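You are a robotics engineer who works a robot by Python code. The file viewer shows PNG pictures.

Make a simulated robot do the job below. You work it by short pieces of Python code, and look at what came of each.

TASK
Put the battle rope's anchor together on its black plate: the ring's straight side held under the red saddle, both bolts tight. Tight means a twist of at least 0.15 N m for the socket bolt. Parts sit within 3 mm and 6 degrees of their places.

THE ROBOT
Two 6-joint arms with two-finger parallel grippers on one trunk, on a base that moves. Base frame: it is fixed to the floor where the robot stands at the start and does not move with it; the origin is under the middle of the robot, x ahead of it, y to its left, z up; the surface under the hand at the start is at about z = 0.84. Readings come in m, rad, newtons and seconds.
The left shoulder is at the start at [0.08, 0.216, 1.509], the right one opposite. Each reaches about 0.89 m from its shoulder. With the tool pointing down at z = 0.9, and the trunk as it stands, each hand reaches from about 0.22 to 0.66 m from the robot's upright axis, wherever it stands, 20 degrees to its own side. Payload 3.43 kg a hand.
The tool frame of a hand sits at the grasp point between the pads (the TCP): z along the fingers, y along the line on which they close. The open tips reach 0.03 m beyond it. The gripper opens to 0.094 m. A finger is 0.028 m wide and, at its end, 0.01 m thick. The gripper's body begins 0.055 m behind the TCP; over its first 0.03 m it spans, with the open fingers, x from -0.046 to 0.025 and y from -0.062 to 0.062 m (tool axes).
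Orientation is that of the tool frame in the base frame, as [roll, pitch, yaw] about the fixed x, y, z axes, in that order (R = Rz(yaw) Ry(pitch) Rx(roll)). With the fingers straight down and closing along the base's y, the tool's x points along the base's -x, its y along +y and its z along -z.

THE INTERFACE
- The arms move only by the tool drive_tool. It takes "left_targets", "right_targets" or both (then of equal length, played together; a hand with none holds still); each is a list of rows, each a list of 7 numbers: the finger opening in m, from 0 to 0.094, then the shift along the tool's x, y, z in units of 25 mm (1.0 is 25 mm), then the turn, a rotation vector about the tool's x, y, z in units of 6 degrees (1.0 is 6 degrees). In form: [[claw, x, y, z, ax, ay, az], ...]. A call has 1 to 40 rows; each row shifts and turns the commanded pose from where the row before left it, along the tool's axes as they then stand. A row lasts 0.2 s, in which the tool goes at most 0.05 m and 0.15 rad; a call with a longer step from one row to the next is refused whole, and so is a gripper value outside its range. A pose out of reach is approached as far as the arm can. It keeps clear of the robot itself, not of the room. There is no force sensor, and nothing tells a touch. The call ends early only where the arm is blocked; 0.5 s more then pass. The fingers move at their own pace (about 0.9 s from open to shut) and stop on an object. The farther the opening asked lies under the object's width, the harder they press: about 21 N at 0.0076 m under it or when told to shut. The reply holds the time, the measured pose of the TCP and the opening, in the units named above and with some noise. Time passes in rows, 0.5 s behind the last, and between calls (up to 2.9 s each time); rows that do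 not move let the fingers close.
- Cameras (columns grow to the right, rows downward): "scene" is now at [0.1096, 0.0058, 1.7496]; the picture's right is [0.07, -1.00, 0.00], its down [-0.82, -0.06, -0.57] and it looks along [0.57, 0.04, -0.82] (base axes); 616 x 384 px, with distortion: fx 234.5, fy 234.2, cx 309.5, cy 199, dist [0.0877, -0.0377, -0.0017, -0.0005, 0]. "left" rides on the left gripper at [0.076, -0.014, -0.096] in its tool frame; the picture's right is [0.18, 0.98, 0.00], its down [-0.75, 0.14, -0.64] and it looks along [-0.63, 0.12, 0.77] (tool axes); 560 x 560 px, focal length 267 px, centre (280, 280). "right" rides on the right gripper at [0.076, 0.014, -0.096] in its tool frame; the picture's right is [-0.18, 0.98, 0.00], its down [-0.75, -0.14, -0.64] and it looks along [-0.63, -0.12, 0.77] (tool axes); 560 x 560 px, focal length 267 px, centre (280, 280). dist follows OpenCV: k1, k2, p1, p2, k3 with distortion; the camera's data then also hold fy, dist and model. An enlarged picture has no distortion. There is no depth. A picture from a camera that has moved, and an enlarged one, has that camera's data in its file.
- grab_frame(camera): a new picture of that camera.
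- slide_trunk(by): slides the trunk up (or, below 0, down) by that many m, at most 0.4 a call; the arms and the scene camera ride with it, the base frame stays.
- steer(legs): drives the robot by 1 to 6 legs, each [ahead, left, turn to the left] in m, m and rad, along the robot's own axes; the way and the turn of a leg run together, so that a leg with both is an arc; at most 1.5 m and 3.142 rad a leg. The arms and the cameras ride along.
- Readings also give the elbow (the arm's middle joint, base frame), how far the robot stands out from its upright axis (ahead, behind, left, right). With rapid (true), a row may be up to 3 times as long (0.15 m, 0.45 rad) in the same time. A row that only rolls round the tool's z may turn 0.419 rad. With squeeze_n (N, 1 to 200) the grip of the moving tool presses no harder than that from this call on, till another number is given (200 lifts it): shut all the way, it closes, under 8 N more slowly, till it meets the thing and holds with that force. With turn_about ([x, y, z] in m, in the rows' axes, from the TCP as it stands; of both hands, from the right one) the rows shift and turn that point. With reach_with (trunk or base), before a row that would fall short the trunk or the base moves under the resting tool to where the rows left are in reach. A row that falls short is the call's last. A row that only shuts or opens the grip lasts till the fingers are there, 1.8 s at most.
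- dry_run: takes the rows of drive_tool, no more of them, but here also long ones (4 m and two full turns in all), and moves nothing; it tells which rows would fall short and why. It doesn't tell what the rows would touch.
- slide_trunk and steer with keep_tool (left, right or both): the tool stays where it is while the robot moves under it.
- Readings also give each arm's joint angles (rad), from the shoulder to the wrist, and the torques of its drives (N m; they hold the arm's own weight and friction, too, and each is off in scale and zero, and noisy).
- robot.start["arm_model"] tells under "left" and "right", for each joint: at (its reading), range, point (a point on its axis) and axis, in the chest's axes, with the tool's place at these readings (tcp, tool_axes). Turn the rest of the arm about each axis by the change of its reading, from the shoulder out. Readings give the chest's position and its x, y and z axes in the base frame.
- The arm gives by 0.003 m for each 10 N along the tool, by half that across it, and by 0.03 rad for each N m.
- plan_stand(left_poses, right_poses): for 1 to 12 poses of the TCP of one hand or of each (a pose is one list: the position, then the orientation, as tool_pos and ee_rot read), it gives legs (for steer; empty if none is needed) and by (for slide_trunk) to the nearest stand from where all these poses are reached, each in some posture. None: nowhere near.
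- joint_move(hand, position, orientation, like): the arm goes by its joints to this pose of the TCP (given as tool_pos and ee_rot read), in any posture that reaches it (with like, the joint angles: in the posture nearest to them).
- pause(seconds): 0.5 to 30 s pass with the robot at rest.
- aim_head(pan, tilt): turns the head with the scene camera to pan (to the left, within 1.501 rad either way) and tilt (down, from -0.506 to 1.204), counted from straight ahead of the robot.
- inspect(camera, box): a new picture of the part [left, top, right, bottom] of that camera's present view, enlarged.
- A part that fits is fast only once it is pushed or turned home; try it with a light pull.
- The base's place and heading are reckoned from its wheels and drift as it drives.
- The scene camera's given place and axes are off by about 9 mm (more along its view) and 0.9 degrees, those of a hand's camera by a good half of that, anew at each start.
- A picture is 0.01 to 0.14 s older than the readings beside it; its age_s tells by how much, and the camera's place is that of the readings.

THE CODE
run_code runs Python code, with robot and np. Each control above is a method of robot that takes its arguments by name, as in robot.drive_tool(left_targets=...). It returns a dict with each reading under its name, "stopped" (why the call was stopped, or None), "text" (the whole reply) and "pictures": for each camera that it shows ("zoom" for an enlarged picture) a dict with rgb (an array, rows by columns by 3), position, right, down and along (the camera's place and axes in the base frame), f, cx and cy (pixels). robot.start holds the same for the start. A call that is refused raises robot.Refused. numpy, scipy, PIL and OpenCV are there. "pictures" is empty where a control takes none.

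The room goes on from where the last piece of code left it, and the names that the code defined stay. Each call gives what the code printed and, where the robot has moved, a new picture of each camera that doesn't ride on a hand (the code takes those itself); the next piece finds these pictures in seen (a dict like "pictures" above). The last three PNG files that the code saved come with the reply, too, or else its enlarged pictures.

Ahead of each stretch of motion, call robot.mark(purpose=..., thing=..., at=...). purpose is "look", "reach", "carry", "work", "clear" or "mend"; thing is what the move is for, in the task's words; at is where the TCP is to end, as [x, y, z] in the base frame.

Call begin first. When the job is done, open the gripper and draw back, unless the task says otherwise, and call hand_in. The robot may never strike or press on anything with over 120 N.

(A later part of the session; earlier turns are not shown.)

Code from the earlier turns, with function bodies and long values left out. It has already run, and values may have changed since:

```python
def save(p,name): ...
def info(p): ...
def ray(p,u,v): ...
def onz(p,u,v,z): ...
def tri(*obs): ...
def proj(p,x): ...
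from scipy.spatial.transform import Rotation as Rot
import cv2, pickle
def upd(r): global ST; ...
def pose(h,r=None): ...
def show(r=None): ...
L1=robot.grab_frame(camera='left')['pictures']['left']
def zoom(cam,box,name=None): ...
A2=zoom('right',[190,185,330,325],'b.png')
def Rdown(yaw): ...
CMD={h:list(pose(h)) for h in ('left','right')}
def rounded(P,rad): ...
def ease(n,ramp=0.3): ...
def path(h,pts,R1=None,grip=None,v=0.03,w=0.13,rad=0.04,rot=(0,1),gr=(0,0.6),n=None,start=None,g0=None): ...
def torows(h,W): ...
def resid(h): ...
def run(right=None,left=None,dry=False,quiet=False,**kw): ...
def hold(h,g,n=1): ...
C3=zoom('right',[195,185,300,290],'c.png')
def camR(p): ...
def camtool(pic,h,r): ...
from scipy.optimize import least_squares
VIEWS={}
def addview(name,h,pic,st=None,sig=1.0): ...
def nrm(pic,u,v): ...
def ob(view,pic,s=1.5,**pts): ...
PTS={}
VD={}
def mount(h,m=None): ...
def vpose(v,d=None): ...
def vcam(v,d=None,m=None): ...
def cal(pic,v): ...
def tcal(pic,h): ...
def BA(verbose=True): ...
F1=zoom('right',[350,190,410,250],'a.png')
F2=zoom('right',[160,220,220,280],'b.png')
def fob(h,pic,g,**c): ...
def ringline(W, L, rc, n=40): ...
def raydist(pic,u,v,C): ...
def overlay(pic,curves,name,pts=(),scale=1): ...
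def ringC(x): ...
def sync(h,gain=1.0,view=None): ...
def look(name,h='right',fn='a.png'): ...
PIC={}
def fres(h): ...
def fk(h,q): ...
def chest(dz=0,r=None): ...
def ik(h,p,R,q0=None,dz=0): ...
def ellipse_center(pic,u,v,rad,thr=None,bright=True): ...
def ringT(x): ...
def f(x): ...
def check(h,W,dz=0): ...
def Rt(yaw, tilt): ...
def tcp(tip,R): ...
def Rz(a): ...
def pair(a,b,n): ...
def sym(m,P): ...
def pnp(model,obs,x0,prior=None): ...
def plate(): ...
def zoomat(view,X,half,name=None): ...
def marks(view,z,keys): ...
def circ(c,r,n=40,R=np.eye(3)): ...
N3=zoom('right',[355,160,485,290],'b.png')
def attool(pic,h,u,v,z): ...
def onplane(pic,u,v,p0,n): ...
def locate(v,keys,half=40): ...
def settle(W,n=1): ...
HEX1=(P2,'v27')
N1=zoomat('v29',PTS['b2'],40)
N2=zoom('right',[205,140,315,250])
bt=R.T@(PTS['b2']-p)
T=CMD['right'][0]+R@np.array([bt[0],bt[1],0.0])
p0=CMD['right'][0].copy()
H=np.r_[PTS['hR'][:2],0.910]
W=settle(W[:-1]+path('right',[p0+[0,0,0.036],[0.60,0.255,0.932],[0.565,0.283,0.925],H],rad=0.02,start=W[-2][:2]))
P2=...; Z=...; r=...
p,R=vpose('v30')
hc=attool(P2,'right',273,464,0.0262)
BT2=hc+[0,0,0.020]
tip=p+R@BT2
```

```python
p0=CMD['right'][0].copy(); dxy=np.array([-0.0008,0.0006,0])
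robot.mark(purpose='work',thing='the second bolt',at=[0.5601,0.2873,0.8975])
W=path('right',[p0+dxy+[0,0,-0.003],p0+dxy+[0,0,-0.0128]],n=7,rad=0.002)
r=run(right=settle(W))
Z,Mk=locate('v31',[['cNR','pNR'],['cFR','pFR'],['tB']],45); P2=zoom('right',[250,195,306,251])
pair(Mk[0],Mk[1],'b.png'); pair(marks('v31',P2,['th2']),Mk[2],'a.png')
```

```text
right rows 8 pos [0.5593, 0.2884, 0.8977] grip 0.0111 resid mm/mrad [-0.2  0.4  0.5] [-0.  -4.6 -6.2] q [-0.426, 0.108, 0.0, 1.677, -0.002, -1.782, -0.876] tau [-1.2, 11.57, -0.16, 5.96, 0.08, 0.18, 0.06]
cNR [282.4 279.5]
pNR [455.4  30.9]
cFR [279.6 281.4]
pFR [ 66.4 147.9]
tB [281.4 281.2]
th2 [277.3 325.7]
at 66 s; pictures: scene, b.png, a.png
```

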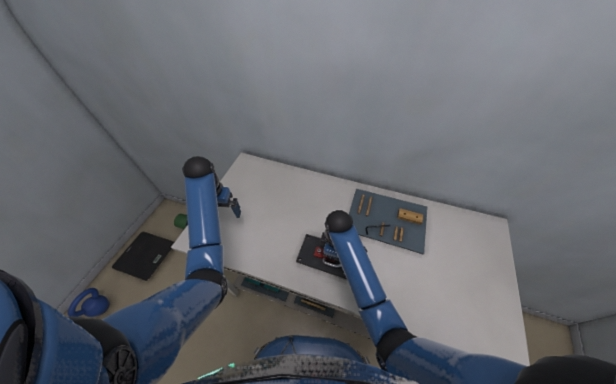

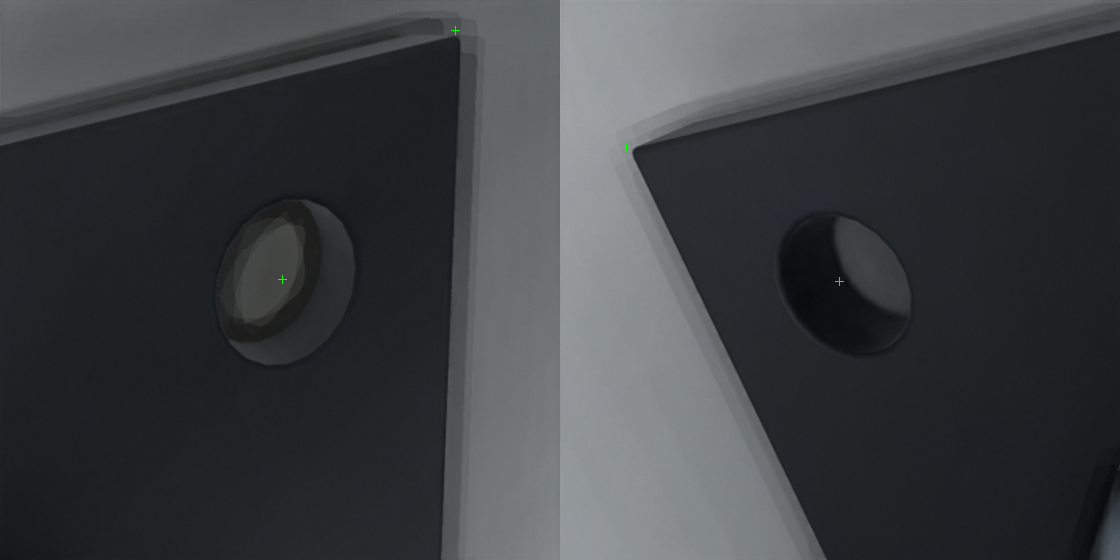

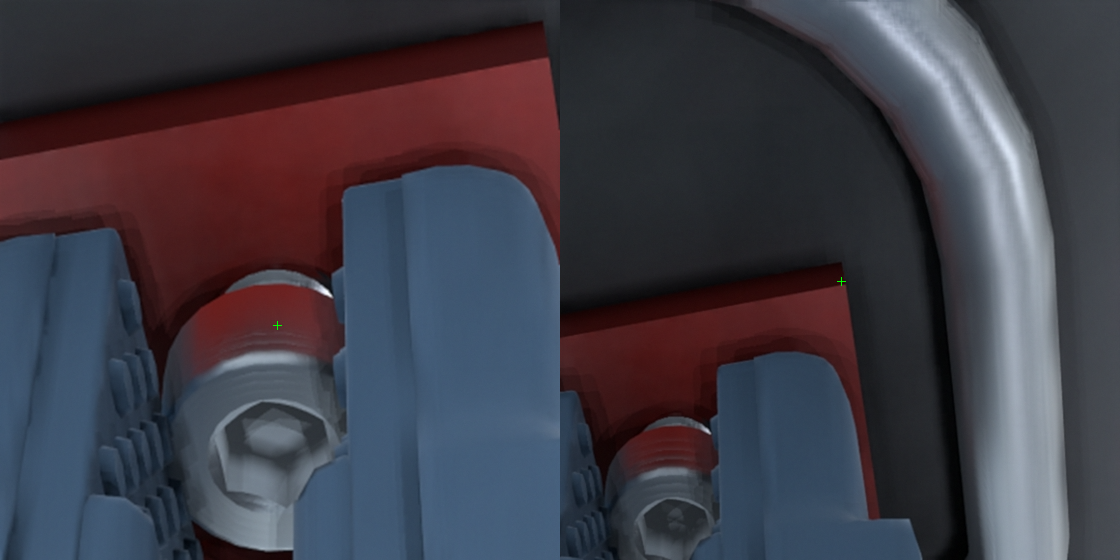

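```python
ob('v31',Z[0],s=2.5,cNR=(286,282),pNR=(460,35)); ob('v31',Z[1],s=2.5,cFR=(285,284),pFR=(71,150)); ob('v31',Z[2],s=2,tB=(286,283))
BA(False); p,R=vpose('v31'); print(p,CMD['right'][0]); print(p+R@attool(P2,'right',272,455,0.0262), onz(cal(P2,'v31'),272,455,0.8713),PTS['hR'])
p0=CMD['right'][0].copy(); R0_=CMD['right'][1]
robot.mark(purpose='clear',thing='the second bolt',at=[p0[0],p0[1],0.92])
W=[(p0,R0_,0.019),(p0+[0,0,0.0005],R0_,0.019)]
W+=settle(path('right',[p0+[0,0,0.026]],start=W[-1][:2],g0=0.019,grip=0.03,gr=(0.3,1),n=4))
r=run(right=W)
Z,Mk=locate('v32',[['cNR','pNR'],['cFR','pFR'],['th2','tB','tD']],45); P2=zoomat('v32',np.r_[PTS['hR'][:2],0.8713],25); P3=zoomat('v32',np.r_[PTS['hL'][:2],0.8713],25)
pair(Mk[0],Mk[1],'b.png'); pair(marks('v32',P2,[np.r_[PTS['hR'][:2],0.8713]]),marks('v32',P3,[np.r_[PTS['hL'][:2],0.8713]]),'a.png'); save(Mk[2],'c.png')
```

```text
[0.5602 0.2876 0.8983] [0.5595 0.288  0.8972]
[0.5604 0.2873 0.8721] [0.5605 0.2877 0.8713] [0.5603 0.2873 0.8527]
right rows 7 pos [0.5614, 0.2888, 0.923] grip 0.0296 resid mm/mrad [ 1.9  0.8 -0.2] [ 0.  -1.6  2.8] q [-0.426, 0.115, 0.0, 1.745, -0.002, -1.857, -0.883] tau [-0.67, 12.69, -0.23, 7.28, -0.04, 0.07, 0.01]
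cNR [279.  276.9]
pNR [426.1  62.7]
cFR [280.4 277.5]
pFR [ 97.8 155.8]
th2 [282.5 281.3]
tB [431.5 122.8]
tD [ 86.2 189.5]
[0.5603 0.2873 0.8713] [277.3 277.5]
[0.56   0.3374 0.8713] [281.  284.3]
at 68 s; pictures: scene, b.png, a.png, c.png
```

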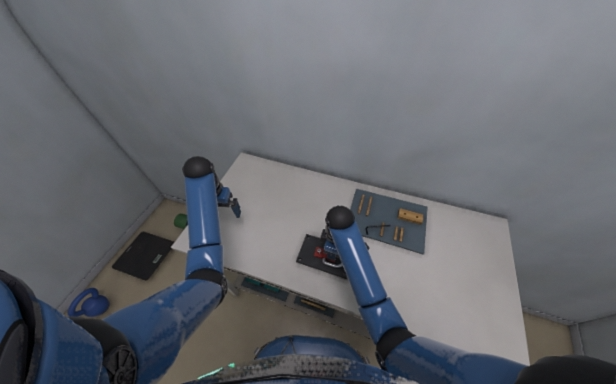

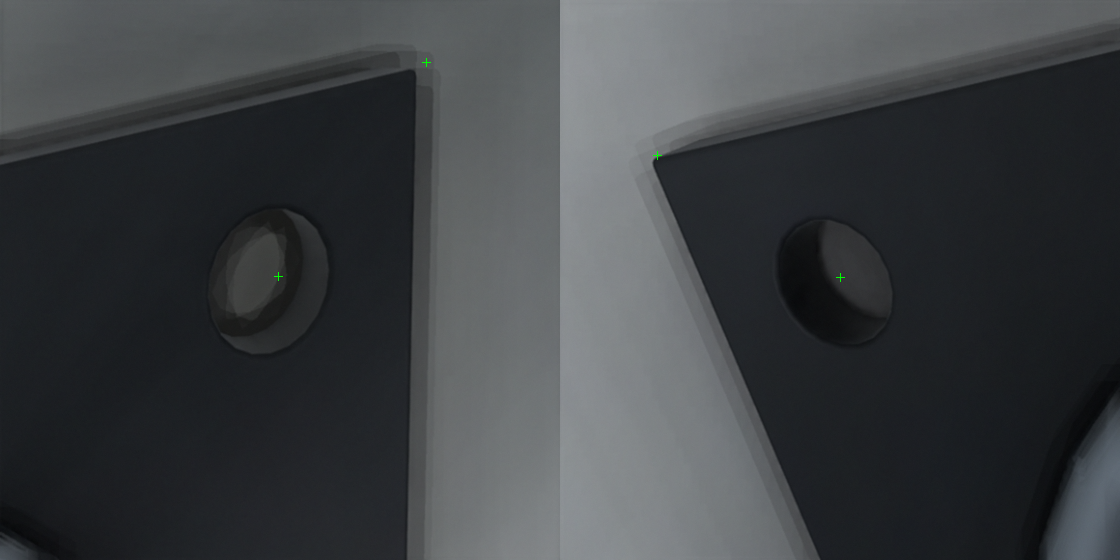

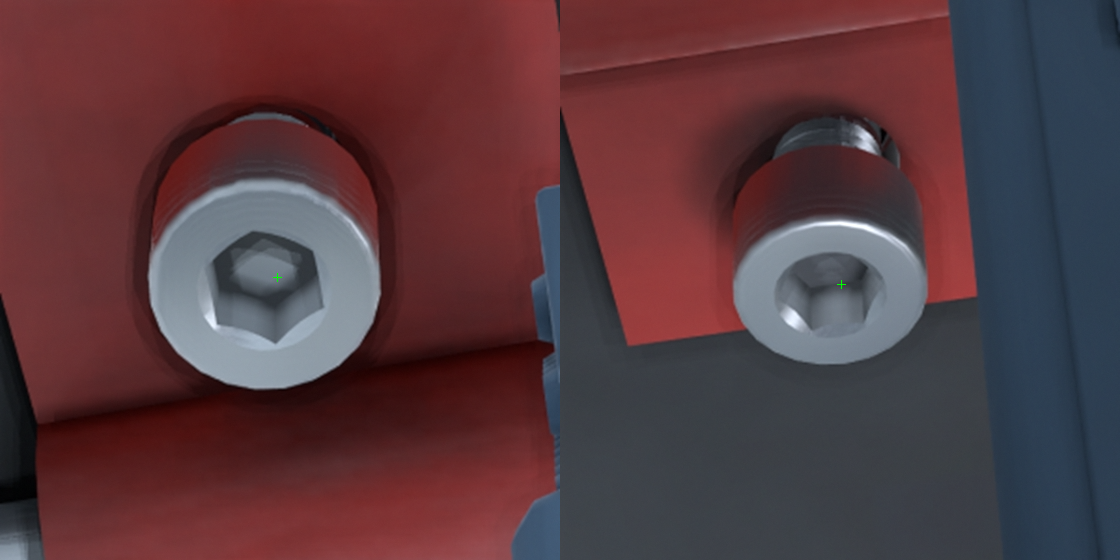

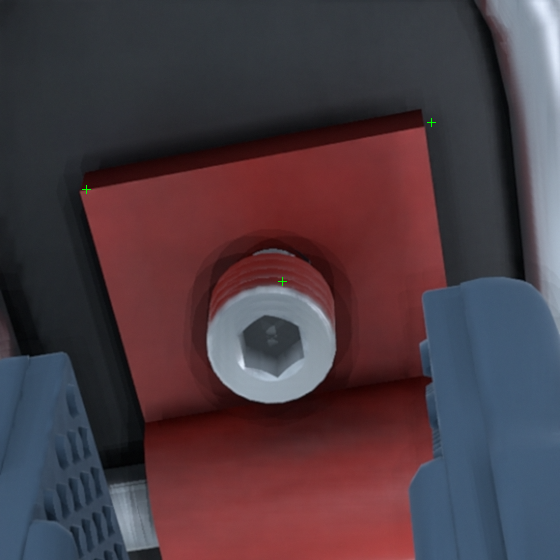

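```python
ob('v32',Z[0],s=2.5,cNR=(268.5,281),pNR=(416,69)); ob('v32',Z[1],s=2.5,cFR=(275,282),pFR=(91,159)); ob('v32',Z[2],s=2,tB=(425,127),tD=(81,191))
ob('v32',P3,s=3,B1=(270,295),tC=(68,346))
BA(False)
def hexfit(c,pts,z):
    P=np.array([onz(c,u,v,z) for u,v in pts]); 
    def f(x):
        d=P[:,:2]-x[:2]; a=np.arctan2(d[:,1],d[:,0]); k=np.round((a-x[2])/(np.pi/3)); b=x[2]+k*np.pi/3
        return (d-x[3]*np.c_[np.cos(b),np.sin(b)]).ravel()*1000
    m=P[:,:2].mean(0); d=P[0,:2]-m
    s=least_squares(f,[m[0],m[1],np.arctan2(d[1],d[0]),0.0035],x_scale=[.001,.001,.3,.001]); print('hex centre',s.x[:2],'vertex angle deg',round(np.degrees(s.x[2])%60,1),'R',round(s.x[3],5),'res',np.round(np.abs(s.fun).max(),2)); return s.x
print(PTS['B1'],PTS['hL'],PTS['hR'],onz(cal(P2,'v32'),265,289,PTS['B1'][2]))
hexfit(cal(P2,'v32'),[(254,231),(315,255),(324,313),(277,343),(216,324),(212,263)],PTS['B1'][2]-0.0002)
hexfit(cal(HEX1[0],'v27'),[(291,301),(333,318),(337,364),(305,388),(262,370),(259,325)],PTS['B1'][2]-0.0002)
def keyline(Ll,Ls,rb,n=25):
    # local: corner at origin, long leg along +x, short leg along +y
    pts=[(x,0) for x in np.linspace(Ll,rb,n)]+[(rb-rb*np.sin(a),rb-rb*np.cos(a)) for a in np.linspace(0,np.pi/2,10)]+[(0,y) for y in np.linspace(rb,Ls,n//2)]
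    return np.c_[np.array(pts),np.zeros(len(pts))]
def keyC(x): return keyline(x[6],x[7],x[8])@Rot.from_rotvec(x[3:6]).as_matrix().T+x[:3]
cA,cC,cN=cal(A2,'v1'),cal(C3,'v2'),None
N3c=cal(N3,'v20')
mid=[(cC,[(290,209),(250,143),(215,88),(165,55),(120,76),(345,290)]),(cA,[(125,205),(200,181),(60,224),(243,150),(230,105)]),(N3c,[(160,495),(182,550)])]
ends=[(cC,0,(397,357)),(N3c,0,(139,441)),(cC,-1,(70,109)),(cA,-1,(219,71))]
R0k=np.array([[0.37,-0.92,0.1],[-0.93,-0.37,0],[0,0,-1]]).T; U,_,V=np.linalg.svd(R0k); R0k=U@V
def f(x):
    C=keyC(x); return np.r_[[raydist(p,u,v,C)*1000 for p,q in mid for u,v in q],np.concatenate([(proj(p,C[i])-uv)/p['f']*250 for p,i,uv in ends]),(x[8]-0.008)*200]
s=least_squares(f,np.r_[0.722,0.195,0.851,Rot.from_matrix(R0k).as_rotvec(),0.09,0.03,0.008],x_scale=[.001]*3+[.02]*3+[.001]*3); KEY=s.x
C=keyC(KEY); print(KEY,np.round(s.fun,1)); print('E',C[0],'S',C[-1],Rot.from_rotvec(KEY[3:6]).as_matrix().T)
overlay(cC,[C],'a.png')
c=tcal(N1,'right')
print('rail', onplane(tcal(F1,'right'),250,338,[0.0145,0,0],np.array([1.,0,0])),onplane(tcal(F1,'right'),195,380,[0.0145,0,0],np.array([1.,0,0])),onplane(tcal(F2,'right'),152,350,[0.0145,0,0],np.array([1.,0,0])),onplane(tcal(F2,'right'),218,385,[0.0145,0,0],np.array([1.,0,0])))
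```

```text
[0.5602 0.3374 0.8722] [0.5601 0.3374 0.8527] [0.5603 0.2874 0.8527] [0.5603 0.2874 0.8722]
hex centre [0.5603 0.2874] vertex angle deg 27.0 R 0.00352 res 0.24
hex centre [0.5599 0.3374] vertex angle deg 55.9 R 0.00355 res 0.34
[ 0.7247  0.1936  0.853   2.5505 -1.7906  0.1905  0.091   0.0326  0.0095] [ 0.8  0.   0.4  0.7  0.8  0.6  0.5  0.   0.4  0.9  0.7  0.   0.1 -0.3  0.6  0.1  0.3  0.2  0.1  0.1 -0.1  0.3]
E [0.7551 0.1085 0.8631] S [0.694  0.1824 0.8512] [[ 0.3348 -0.9358  0.1108]
 [-0.9381 -0.342  -0.0541]
 [ 0.0885 -0.0858 -0.9924]]
rail [0.0145 0.0472 0.0021] [ 0.0145  0.044  -0.0008] [ 0.0145 -0.0464  0.0019] [ 0.0145 -0.0416 -0.0022]
at 68 s; pictures: a.png
```

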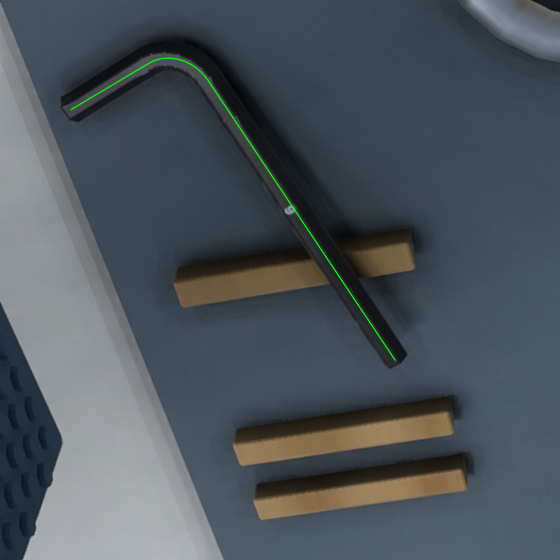

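```python
def keyframe(x):
    Rk=Rot.from_rotvec(x[3:6]).as_matrix(); return x[:3],Rk
def graspkey(x,t=0.0396,zt=0.024):
    o,Rk=keyframe(x); Rg=np.c_[-Rk[:,0],-Rk[:,1],Rk[:,2]]; return o+t*Rk[:,0]-zt*Rg[:,2],Rg
G,RG=graspkey(KEY); print(G,RG.T,np.linalg.det(RG))
sync('right',0.4,'v32'); p0=CMD['right'][0].copy()
H=G-0.022*RG[:,2]
W=settle(path('right',[p0+[0.04,-0.03,0.005],H+[0,0,0.008],H],RG,grip=0.016,rad=0.02,rot=(0.0,0.95),w=0.145))
if check('right',W)>0:
    robot.mark(purpose='reach',thing='the hex key',at=G.tolist())
    r=run(right=W)
    look('v33',fn='c.png'); VIEWS['v33']['sig']=1.2; Q1=zoom('right',[170,90,350,270]); overlay(cal(Q1,'v33'),[keyC(KEY)],'a.png',scale=2)
```

```text
[0.7358 0.1586 0.8812] [[-0.3348  0.9358 -0.1108]
 [ 0.9381  0.342   0.0541]
 [ 0.0885 -0.0858 -0.9924]] 1.0000000000000004
min margin (np.float64(0.148), 5, array([0.561, 0.287, 0.923])) end q [-0.03  0.36  0.    1.35 -0.11 -1.64  1.51]
right rows 27 pos [0.735, 0.1616, 0.9027] grip 0.0169 resid mm/mrad [ 1.2  1.1 -0.3] [-1.9  2.4  1.3] q [-0.035, 0.358, 0.0, 1.342, -0.11, -1.642, 1.51] tau [-1.04, 17.05, -0.26, 7.85, -0.13, 0.13, 0.04]
at 73 s; pictures: scene, c.png, a.png
```

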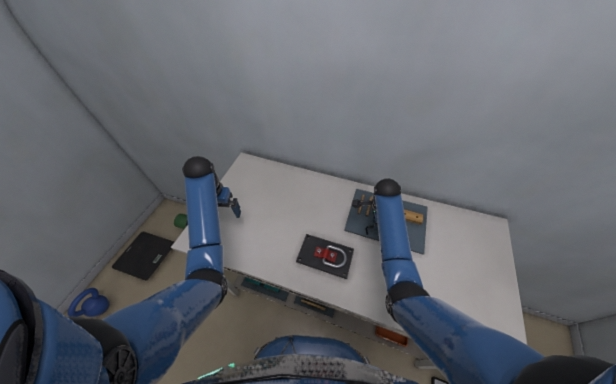

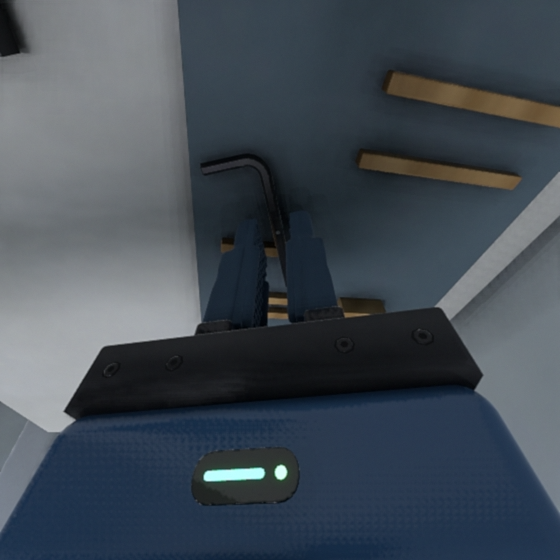

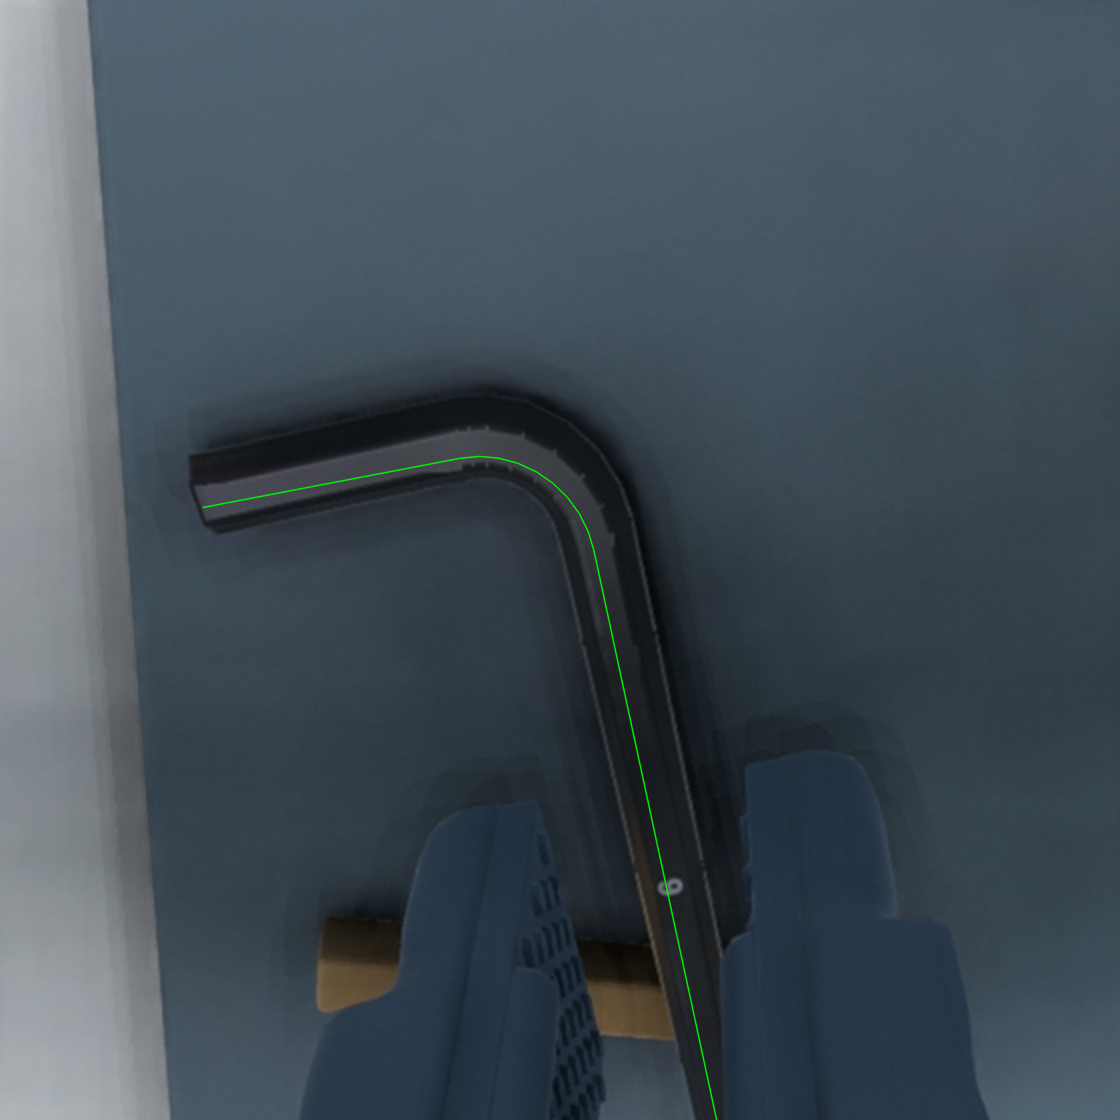

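```python
Q2=zoom('right',[345,55,465,175],'b.png'); print(marks('v33',Q2,['s2','s3']) and '')
ob('v33',Q1,s=1,six=(335.5,443.5))
BA(False)
cQ=cal(Q1,'v33'); cA,cC,N3c=cal(A2,'v1'),cal(C3,'v2'),cal(N3,'v20')
mid=[(cC,[(250,143),(215,88),(165,55),(120,76),(345,285)]),(cA,[(200,181),(60,224),(243,150),(230,105)]),(N3c,[(160,495),(182,550)]),(cQ,[(150,236.5),(210,223.2),(307.7,310),(327.5,400),(341,460),(283,236)]*2)]
ends=[(cC,0,(397,357)),(N3c,0,(139,441)),(cC,-1,(70,109)),(cA,-1,(219,71)),(cQ,-1,(101,247))]
s=least_squares(f:=lambda x:np.r_[[raydist(p,u,v,keyC(x))*1000 for p,q in mid for u,v in q],np.concatenate([(proj(p,keyC(x)[i])-uv)/p['f']*250 for p,i,uv in ends]),(x[8]-0.008)*200],KEY,x_scale=[.001]*3+[.02]*3+[.001]*3); KEY=s.x
print(KEY,np.round(s.fun,1),Rot.from_rotvec(KEY[3:6]).as_matrix().T)
overlay(cQ,[keyC(KEY)],'a.png')
o,Rk=keyframe(KEY)
for uv in [(300,470),(310,518),(160,503)]:
    X=onz(cQ,*uv,0.856); print('stick',X,Rk.T@(X-o))
```

```text
s2 [186.7 185.9]
s3 [ 61.1 531.9]

[ 0.7246  0.194   0.8514  2.5239 -1.7728  0.1788  0.0914  0.0329  0.01  ] [ 0.4  0.1  0.1  0.2  0.3  0.5  0.5  1.   1.2  0.2  0.3  0.3  0.4  0.1  0.   0.2  0.4  0.3  0.4  0.1  0.   0.2  0.4 -0.2  0.5 -0.1  0.3 -0.1 -0.2
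  0.4 -0.6  0.2  0.3  0.4] [[ 0.3352 -0.9339  0.1244]
 [-0.9399 -0.3405 -0.0238]
 [ 0.0646 -0.1089 -0.992 ]]
stick [0.7335 0.143  0.856 ] [0.0512 0.0089 0.0016]
stick [0.7375 0.13   0.856 ] [0.0647 0.0096 0.0033]
stick [0.7048 0.1306 0.856 ] [0.0531 0.0401 0.0011]
at 73 s; pictures: b.png, a.png
```

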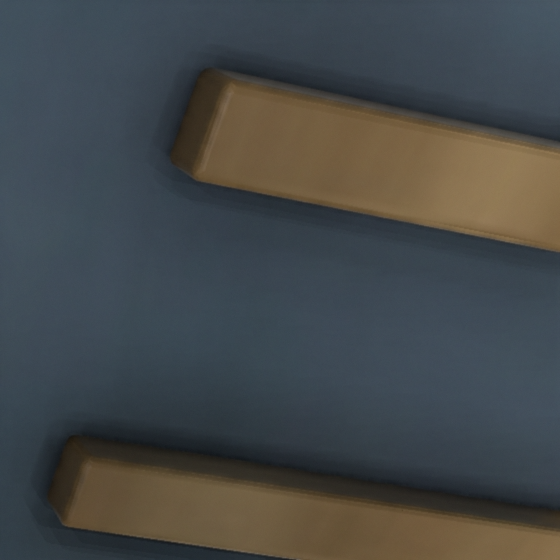

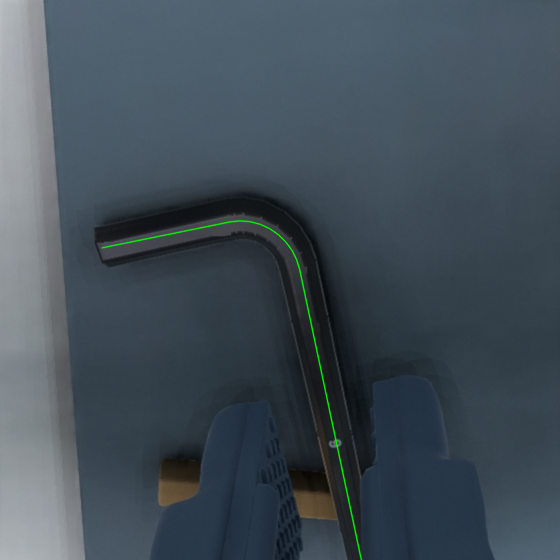

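```python
ob('v33',Q2,s=3,s2=(197,179),s3=(68,525)); BA(False)
cQ=cal(Q1,'v33'); mid[3]=(cQ,mid[3][1]); ends[4]=(cQ,-1,(101,247))
KEY=least_squares(f,KEY,x_scale=[.001]*3+[.02]*3+[.001]*3).x; print(KEY,VD['v33']*1000)
G,RG=graspkey(KEY,0.0385,0.025); p,R=vpose('v33'); off=CMD['right'][0]-p; print(G,off)
T=G+0.6*off
W=settle(path('right',[T-0.012*RG[:,2],T],RG,grip=0.013,n=5,rad=0.008))
r=run(right=W)
look('v34',fn=None); VIEWS['v34']['sig']=1.2; Q3=zoom('right',[170,130,330,290]); overlay(cal(Q3,'v34'),[keyC(KEY)],'a.png',scale=1.5)
```

```text
[ 0.7245  0.1939  0.8515  2.5237 -1.7704  0.1748  0.0914  0.0328  0.01  ] [-0.4567 -0.5453  0.0734 -0.2465  0.174   0.046 ]
[0.7359 0.1607 0.8811] [-0.0007 -0.0011  0.0007]
right rows 6 pos [0.7361, 0.1585, 0.8809] grip 0.0129 resid mm/mrad [ 0.6 -1.6 -0.6] [ 2.8 -2.8 -6.4] q [-0.035, 0.38, 0.0, 1.243, -0.12, -1.593, 1.524] tau [-0.58, 18.57, -0.04, 7.2, -0.16, 0.08, 0.02]
at 75 s; pictures: scene, a.png
```

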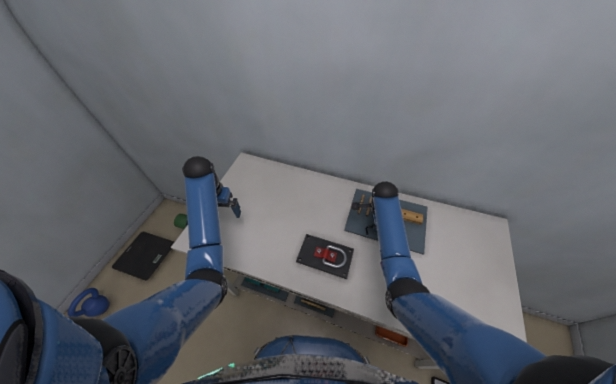

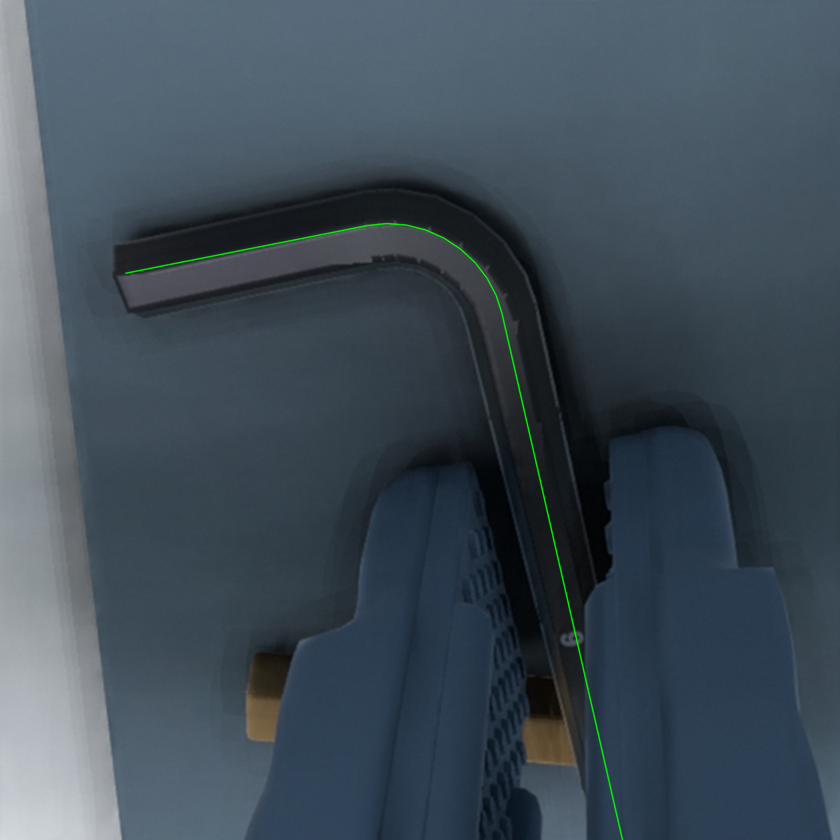

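```python
KEYHOME=(CMD['right'][0].copy(),CMD['right'][1].copy(),vpose('v34'))
r=run(right=hold('right',0.001,3))
look('v35',fn=None); Q4=zoom('right',[170,130,330,290]); overlay(cal(Q4,'v35'),[keyC(KEY)],'a.png',scale=1.5)
```

```text
right rows 3 pos [0.7365, 0.1586, 0.8806] grip 0.006 resid mm/mrad [ 1.  -1.5 -0.9] [ 2.8 -2.8 -6.4] q [-0.035, 0.382, 0.0, 1.239, -0.12, -1.592, 1.524] tau [-1.23, 17.72, -0.61, 7.76, -0.2, 0.03, 0.02]
at 76 s; pictures: scene, a.png
```

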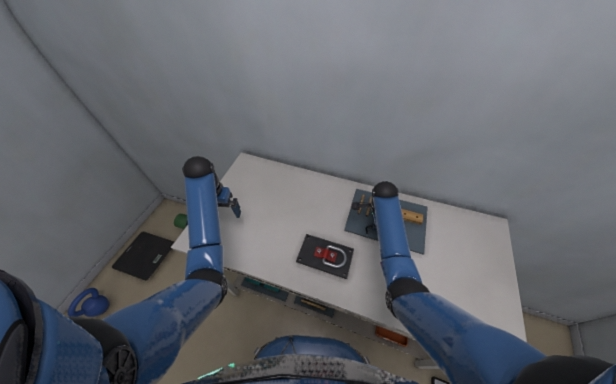

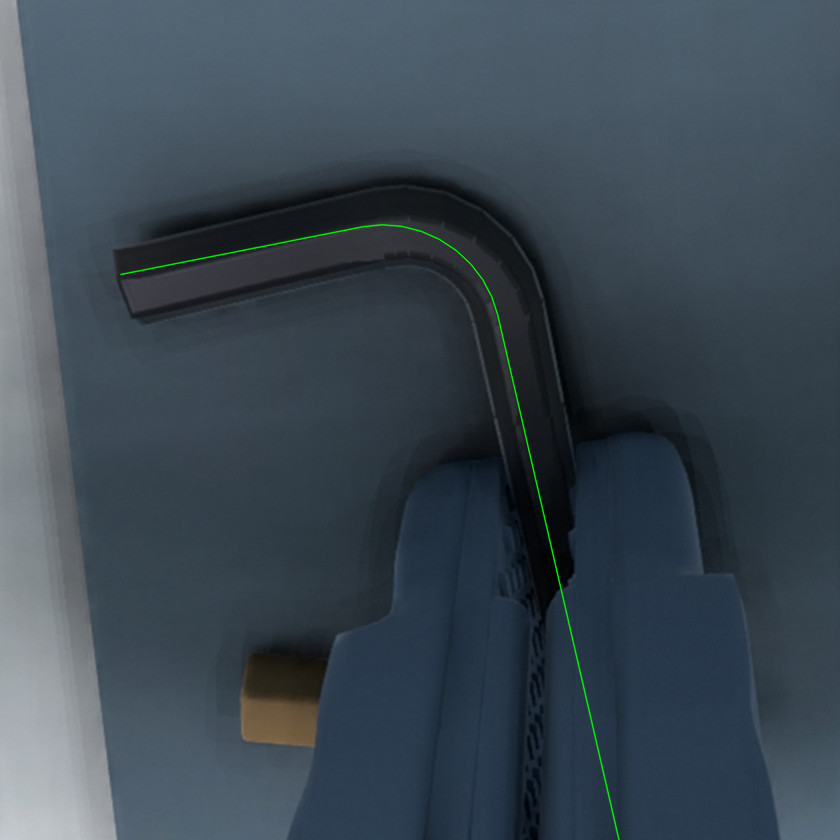

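```python
robot.mark(purpose='carry',thing='the hex key',at=[0.608,0.276,0.945])
r=upd(robot.slide_trunk(by=0.078)); show(); print(r['trunk travel left (down, up)'])
for h in CMD: CMD[h][0]=CMD[h][0]+[0,0,0.078]
print(resid('right'),resid('left'))
Q5=zoom('right',[170,130,330,290],'a.png')
def Rside(a): 
    z=np.array([np.cos(a),np.sin(a),0]); x=np.array([0,0,1.]); return np.c_[x,np.cross(z,x),z]
sync('left',0.6)
A_=1.9; KP=np.array([0.60,0.30,0.945]); RH1=Rside(A_); TH1=KP-0.025*RH1[:,2]
RL=Rdown(A_-np.pi/2+np.pi); TL=np.array([0.60,0.30,1.037])
WL=path('left',[[0.605,0.34,1.045],TL],RL,grip=0.024,rad=0.03); n=len(WL)
WR=path('right',[TH1],RH1,n=n)
print(n,np.abs(np.array(torows('right',WR))).max(0))
check('right',WR); check('left',WL); run(right=WR,left=WL,dry=True)
for W,h in ((WR,'right'),(WL,'left')):
    q,_,_=ik(h,W[-1][0],W[-1][1],ik(h,*W[n//2][:2])[0]); c,C=chest(); print(h,q,[np.round(c+C@x,3) for x in fk(h,q)[2][3:]])
```

```text
t 77.4 stopped None
left [0.5518, 0.6957, 1.0549] [3.141, -0.001, -2.879] 0.0941 q [0.274, 0.368, 0.0, 1.569, 0.0, -1.937, -0.274] tau [1.16, 13.79, -0.95, 4.98, -0.02, -0.02, -0.1]
right [0.7353, 0.1593, 0.9605] [3.115, 0.122, 1.911] 0.006 q [-0.035, 0.38, 0.0, 1.241, -0.12, -1.592, 1.524] tau [-0.94, 17.87, -0.51, 7.78, -0.1, 0.07, 0.02]
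base [0.1201, 0.2281, 0.266] chest [0.1227, 0.2239, 1.5073]
[-0.838, 0.002]
(array([-0.2, -0.8,  1. ]), array([ 3.5, -4.7, -5.1])) (array([ 0. , -2.4, -2.1]), array([ 0., -0.,  0.]))
18 [0.001  0.4104 0.2352 0.4006 0.0021 1.1475 0.0217]
unreachable [0.6132 0.2717 0.9456] 0.008125466217304693
unreachable [0.6094 0.2751 0.9451] 0.013578587879334069
unreachable [0.6081 0.2763 0.945 ] 0.015465975603301785
min margin (np.float64(0.183), 3, array([0.613, 0.272, 0.946])) end q [ 0.16  0.54  0.    0.22  1.41 -1.69  0.75]
min margin (np.float64(0.042), 5, array([0.573, 0.555, 1.051])) end q [-0.59  0.37  0.    1.49  0.   -1.87  0.65]
right hand would fall short: row 16, 17 (row 16: the arm is stretched; short by 0.006 m and 0.07 rad; the last pose is in reach with the trunk moved by -0.1 m; with reach_with the robot looks for a place from which the rows are in reach)
right [ 0.1567  0.5405  0.      0.2183  1.4052 -1.694   0.7461] [array([0.473, 0.06 , 1.216]), array([0.516, 0.065, 1.117]), array([0.663, 0.08 , 0.96 ]), array([0.642, 0.147, 0.958])]
left [-0.587   0.375   0.      1.4947  0.0002 -1.8697  0.6522] [array([0.302, 0.4  , 1.184]), array([0.404, 0.365, 1.178]), array([0.6  , 0.3  , 1.242]), array([0.6  , 0.3  , 1.172])]
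at 77 s; pictures: scene, a.png
```

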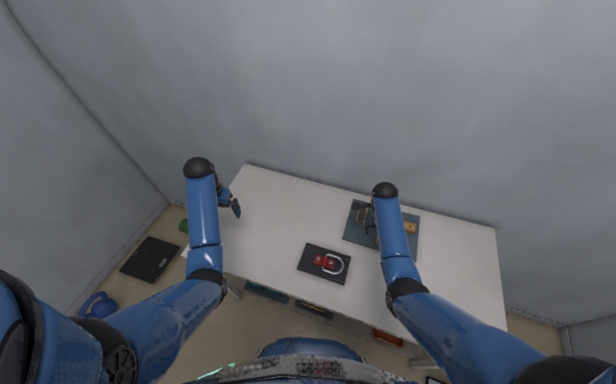

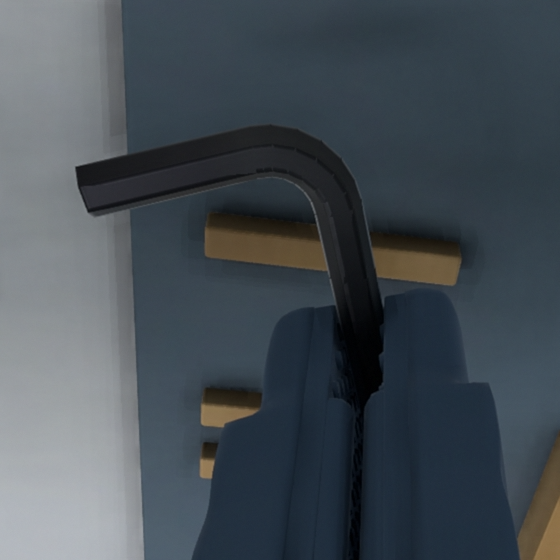

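```python
A_=1.45; RH1=Rside(A_); TH1=KP-0.025*RH1[:,2]
RL=Rdown(A_-np.pi/2+np.pi); TL=np.array([0.60,0.30,1.037])
WL=path('left',[[0.605,0.34,1.045],TL],RL,grip=0.024,rad=0.03,n=20); n=len(WL)
WR=path('right',[TH1],RH1,n=n)
a=check('right',WR); b=check('left',WL); d=run(right=WR,left=WL,dry=True)
q=None
for w in WR[::3]+[WR[-1]]:
    q,_,_=ik('right',w[0],w[1],q); c,C=chest(); print(np.round(q,2),np.round(c+C@fk('right',q)[2][5],3),np.round(w[0]+w[1]@[-0.053,0,0.025],3))
if 'every row' in d['text'] and a>0 and b>0:
    robot.mark(purpose='carry',thing='the hex key',at=TH1.tolist())
    r=run(right=settle(WR),left=settle(WL))
    look('v36',fn='a.png'); look('l1','left',fn='b.png')
```

```text
min margin (np.float64(0.417), 5, array([0.734, 0.161, 0.959])) end q [ 0.15  0.1   0.    0.89  1.7  -1.38  0.98]
min margin (np.float64(0.042), 5, array([0.574, 0.549, 1.051])) end q [-0.59  0.37  0.    1.49  0.   -1.87  0.2 ]
every row is in reach
[-0.04  0.38  0.    1.24 -0.11 -1.59  1.52] [0.722 0.181 1.163] [0.754 0.109 0.94 ]
[ 0.01  0.33  0.    1.32  0.08 -1.58  1.53] [0.711 0.155 1.162] [0.735 0.126 0.929]
[ 0.09  0.24  0.    1.38  0.4  -1.53  1.52] [0.69  0.114 1.143] [0.705 0.158 0.912]
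[ 0.16  0.16  0.    1.37  0.73 -1.45  1.46] [0.663 0.081 1.105] [0.675 0.195 0.899]
[ 0.2   0.1   0.    1.27  1.08 -1.38  1.34] [0.632 0.061 1.05 ] [0.645 0.235 0.891]
[ 0.19  0.08  0.    1.08  1.44 -1.35  1.14] [0.597 0.061 0.988] [0.618 0.275 0.89 ]
[ 0.16  0.1   0.    0.9   1.68 -1.37  0.99] [0.574 0.071 0.948] [0.601 0.298 0.892]
[ 0.15  0.1   0.    0.89  1.7  -1.38  0.98] [0.572 0.072 0.945] [0.6   0.3   0.892]
right rows 21 pos [0.5978, 0.2747, 0.9454] grip 0.006 resid mm/mrad [ 0.8 -0.5  0.4] [1.7 0.6 3.6] q [0.157, 0.101, 0.0, 0.89, 1.698, -1.382, 0.981] tau [-0.68, 11.4, -0.5, 5.48, 1.07, -0.6, -0.04]
left rows 21 pos [0.5989, 0.3002, 1.0369] grip 0.0239 resid mm/mrad [-1.1  0.2 -0.1] [ 5.6 -0.7  5.2] q [-0.592, 0.374, 0.0, 1.501, -0.005, -1.874, 0.208] tau [0.89, 14.14, -0.71, 5.24, 0.04, 0.1, -0.09]
at 82 s; pictures: scene, a.png, b.png
```

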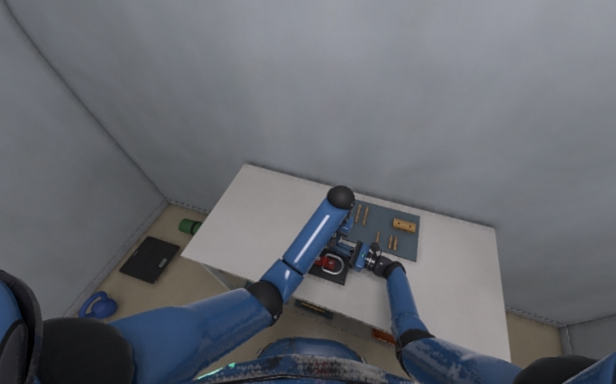

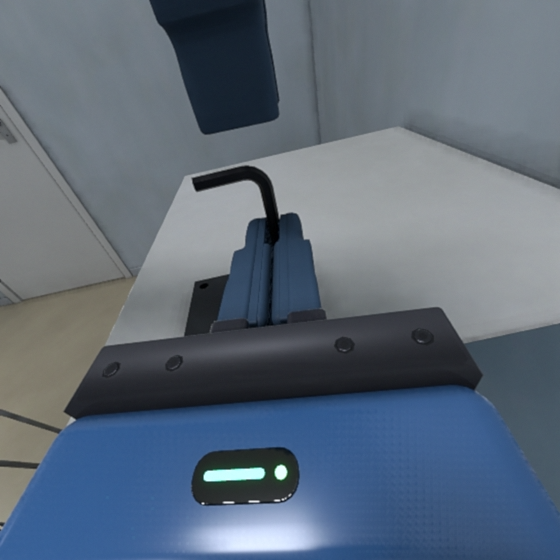

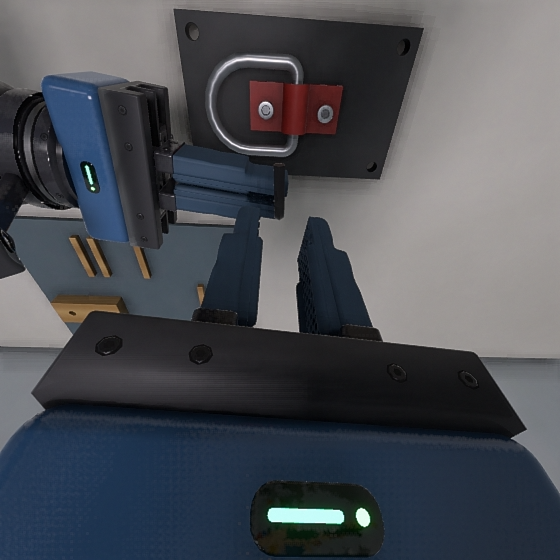

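```python
U1=zoom('left',[165,0,235,70]); U2=zoom('left',[365,15,435,85]); U3=zoom('left',[240,65,350,175]); U4=zoom('left',[335,130,405,200])
U5=zoom('left',[235,155,335,255]); U6=zoom('left',[40,225,160,345])
pair(marks('l1',U1,['cNR','pNR']),marks('l1',U2,['cNL','pNL']),'a.png'); pair(U3,U4,'b.png'); pair(U5,U6,'c.png')
```

```text
cNR [240.1 290.8]
pNR [ 94.4 109.8]
cNL [309.7 311.7]
pNL [470.3 164.3]
at 82 s; pictures: a.png, b.png, c.png
```

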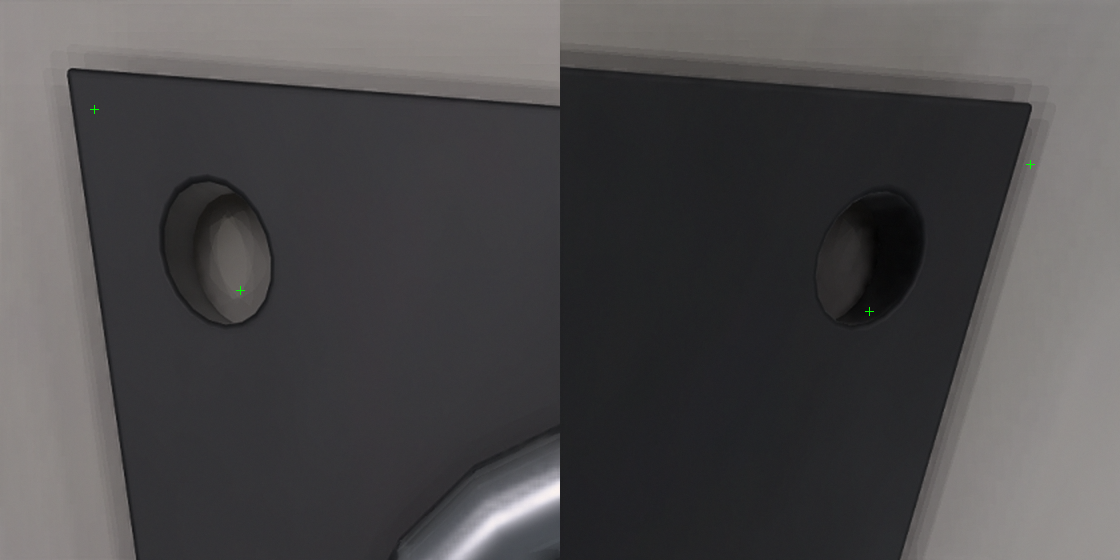

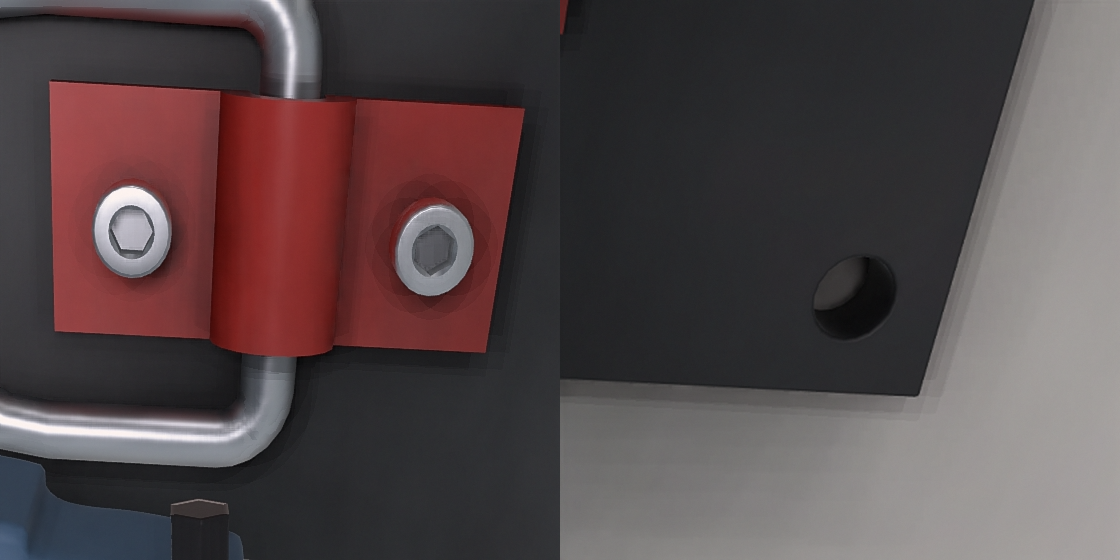

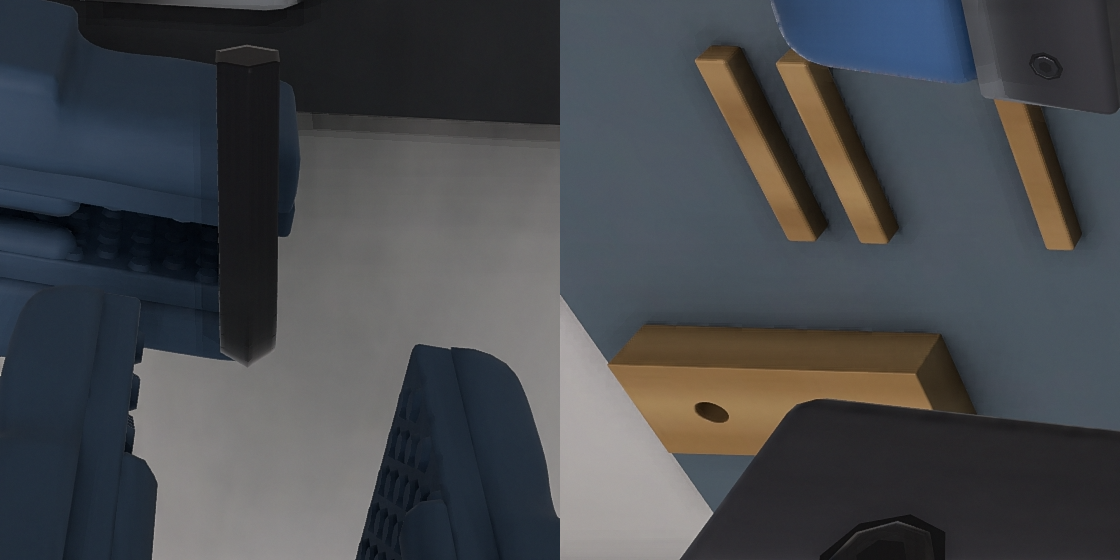

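```python
V1=zoom('right',[180,95,320,235],'a.png')
def crop(pic,box,k=6):
    l,t,r_,b=box; im=cv2.resize(pic['rgb'][t:b,l:r_],None,fx=k,fy=k,interpolation=cv2.INTER_CUBIC)
    q=dict(pic); q.update(rgb=im,f=pic['f']*k,cx=(pic['cx']-l)*k,cy=(pic['cy']-t)*k); return q
U7=crop(L1,[140,185,220,265],7); U8=crop(L1,[340,215,420,295],7); pair(U7,U8,'b.png')
U9=zoom('left',[235,195,325,285],'c.png')
```

```text
at 82 s; pictures: a.png, b.png, c.png
```

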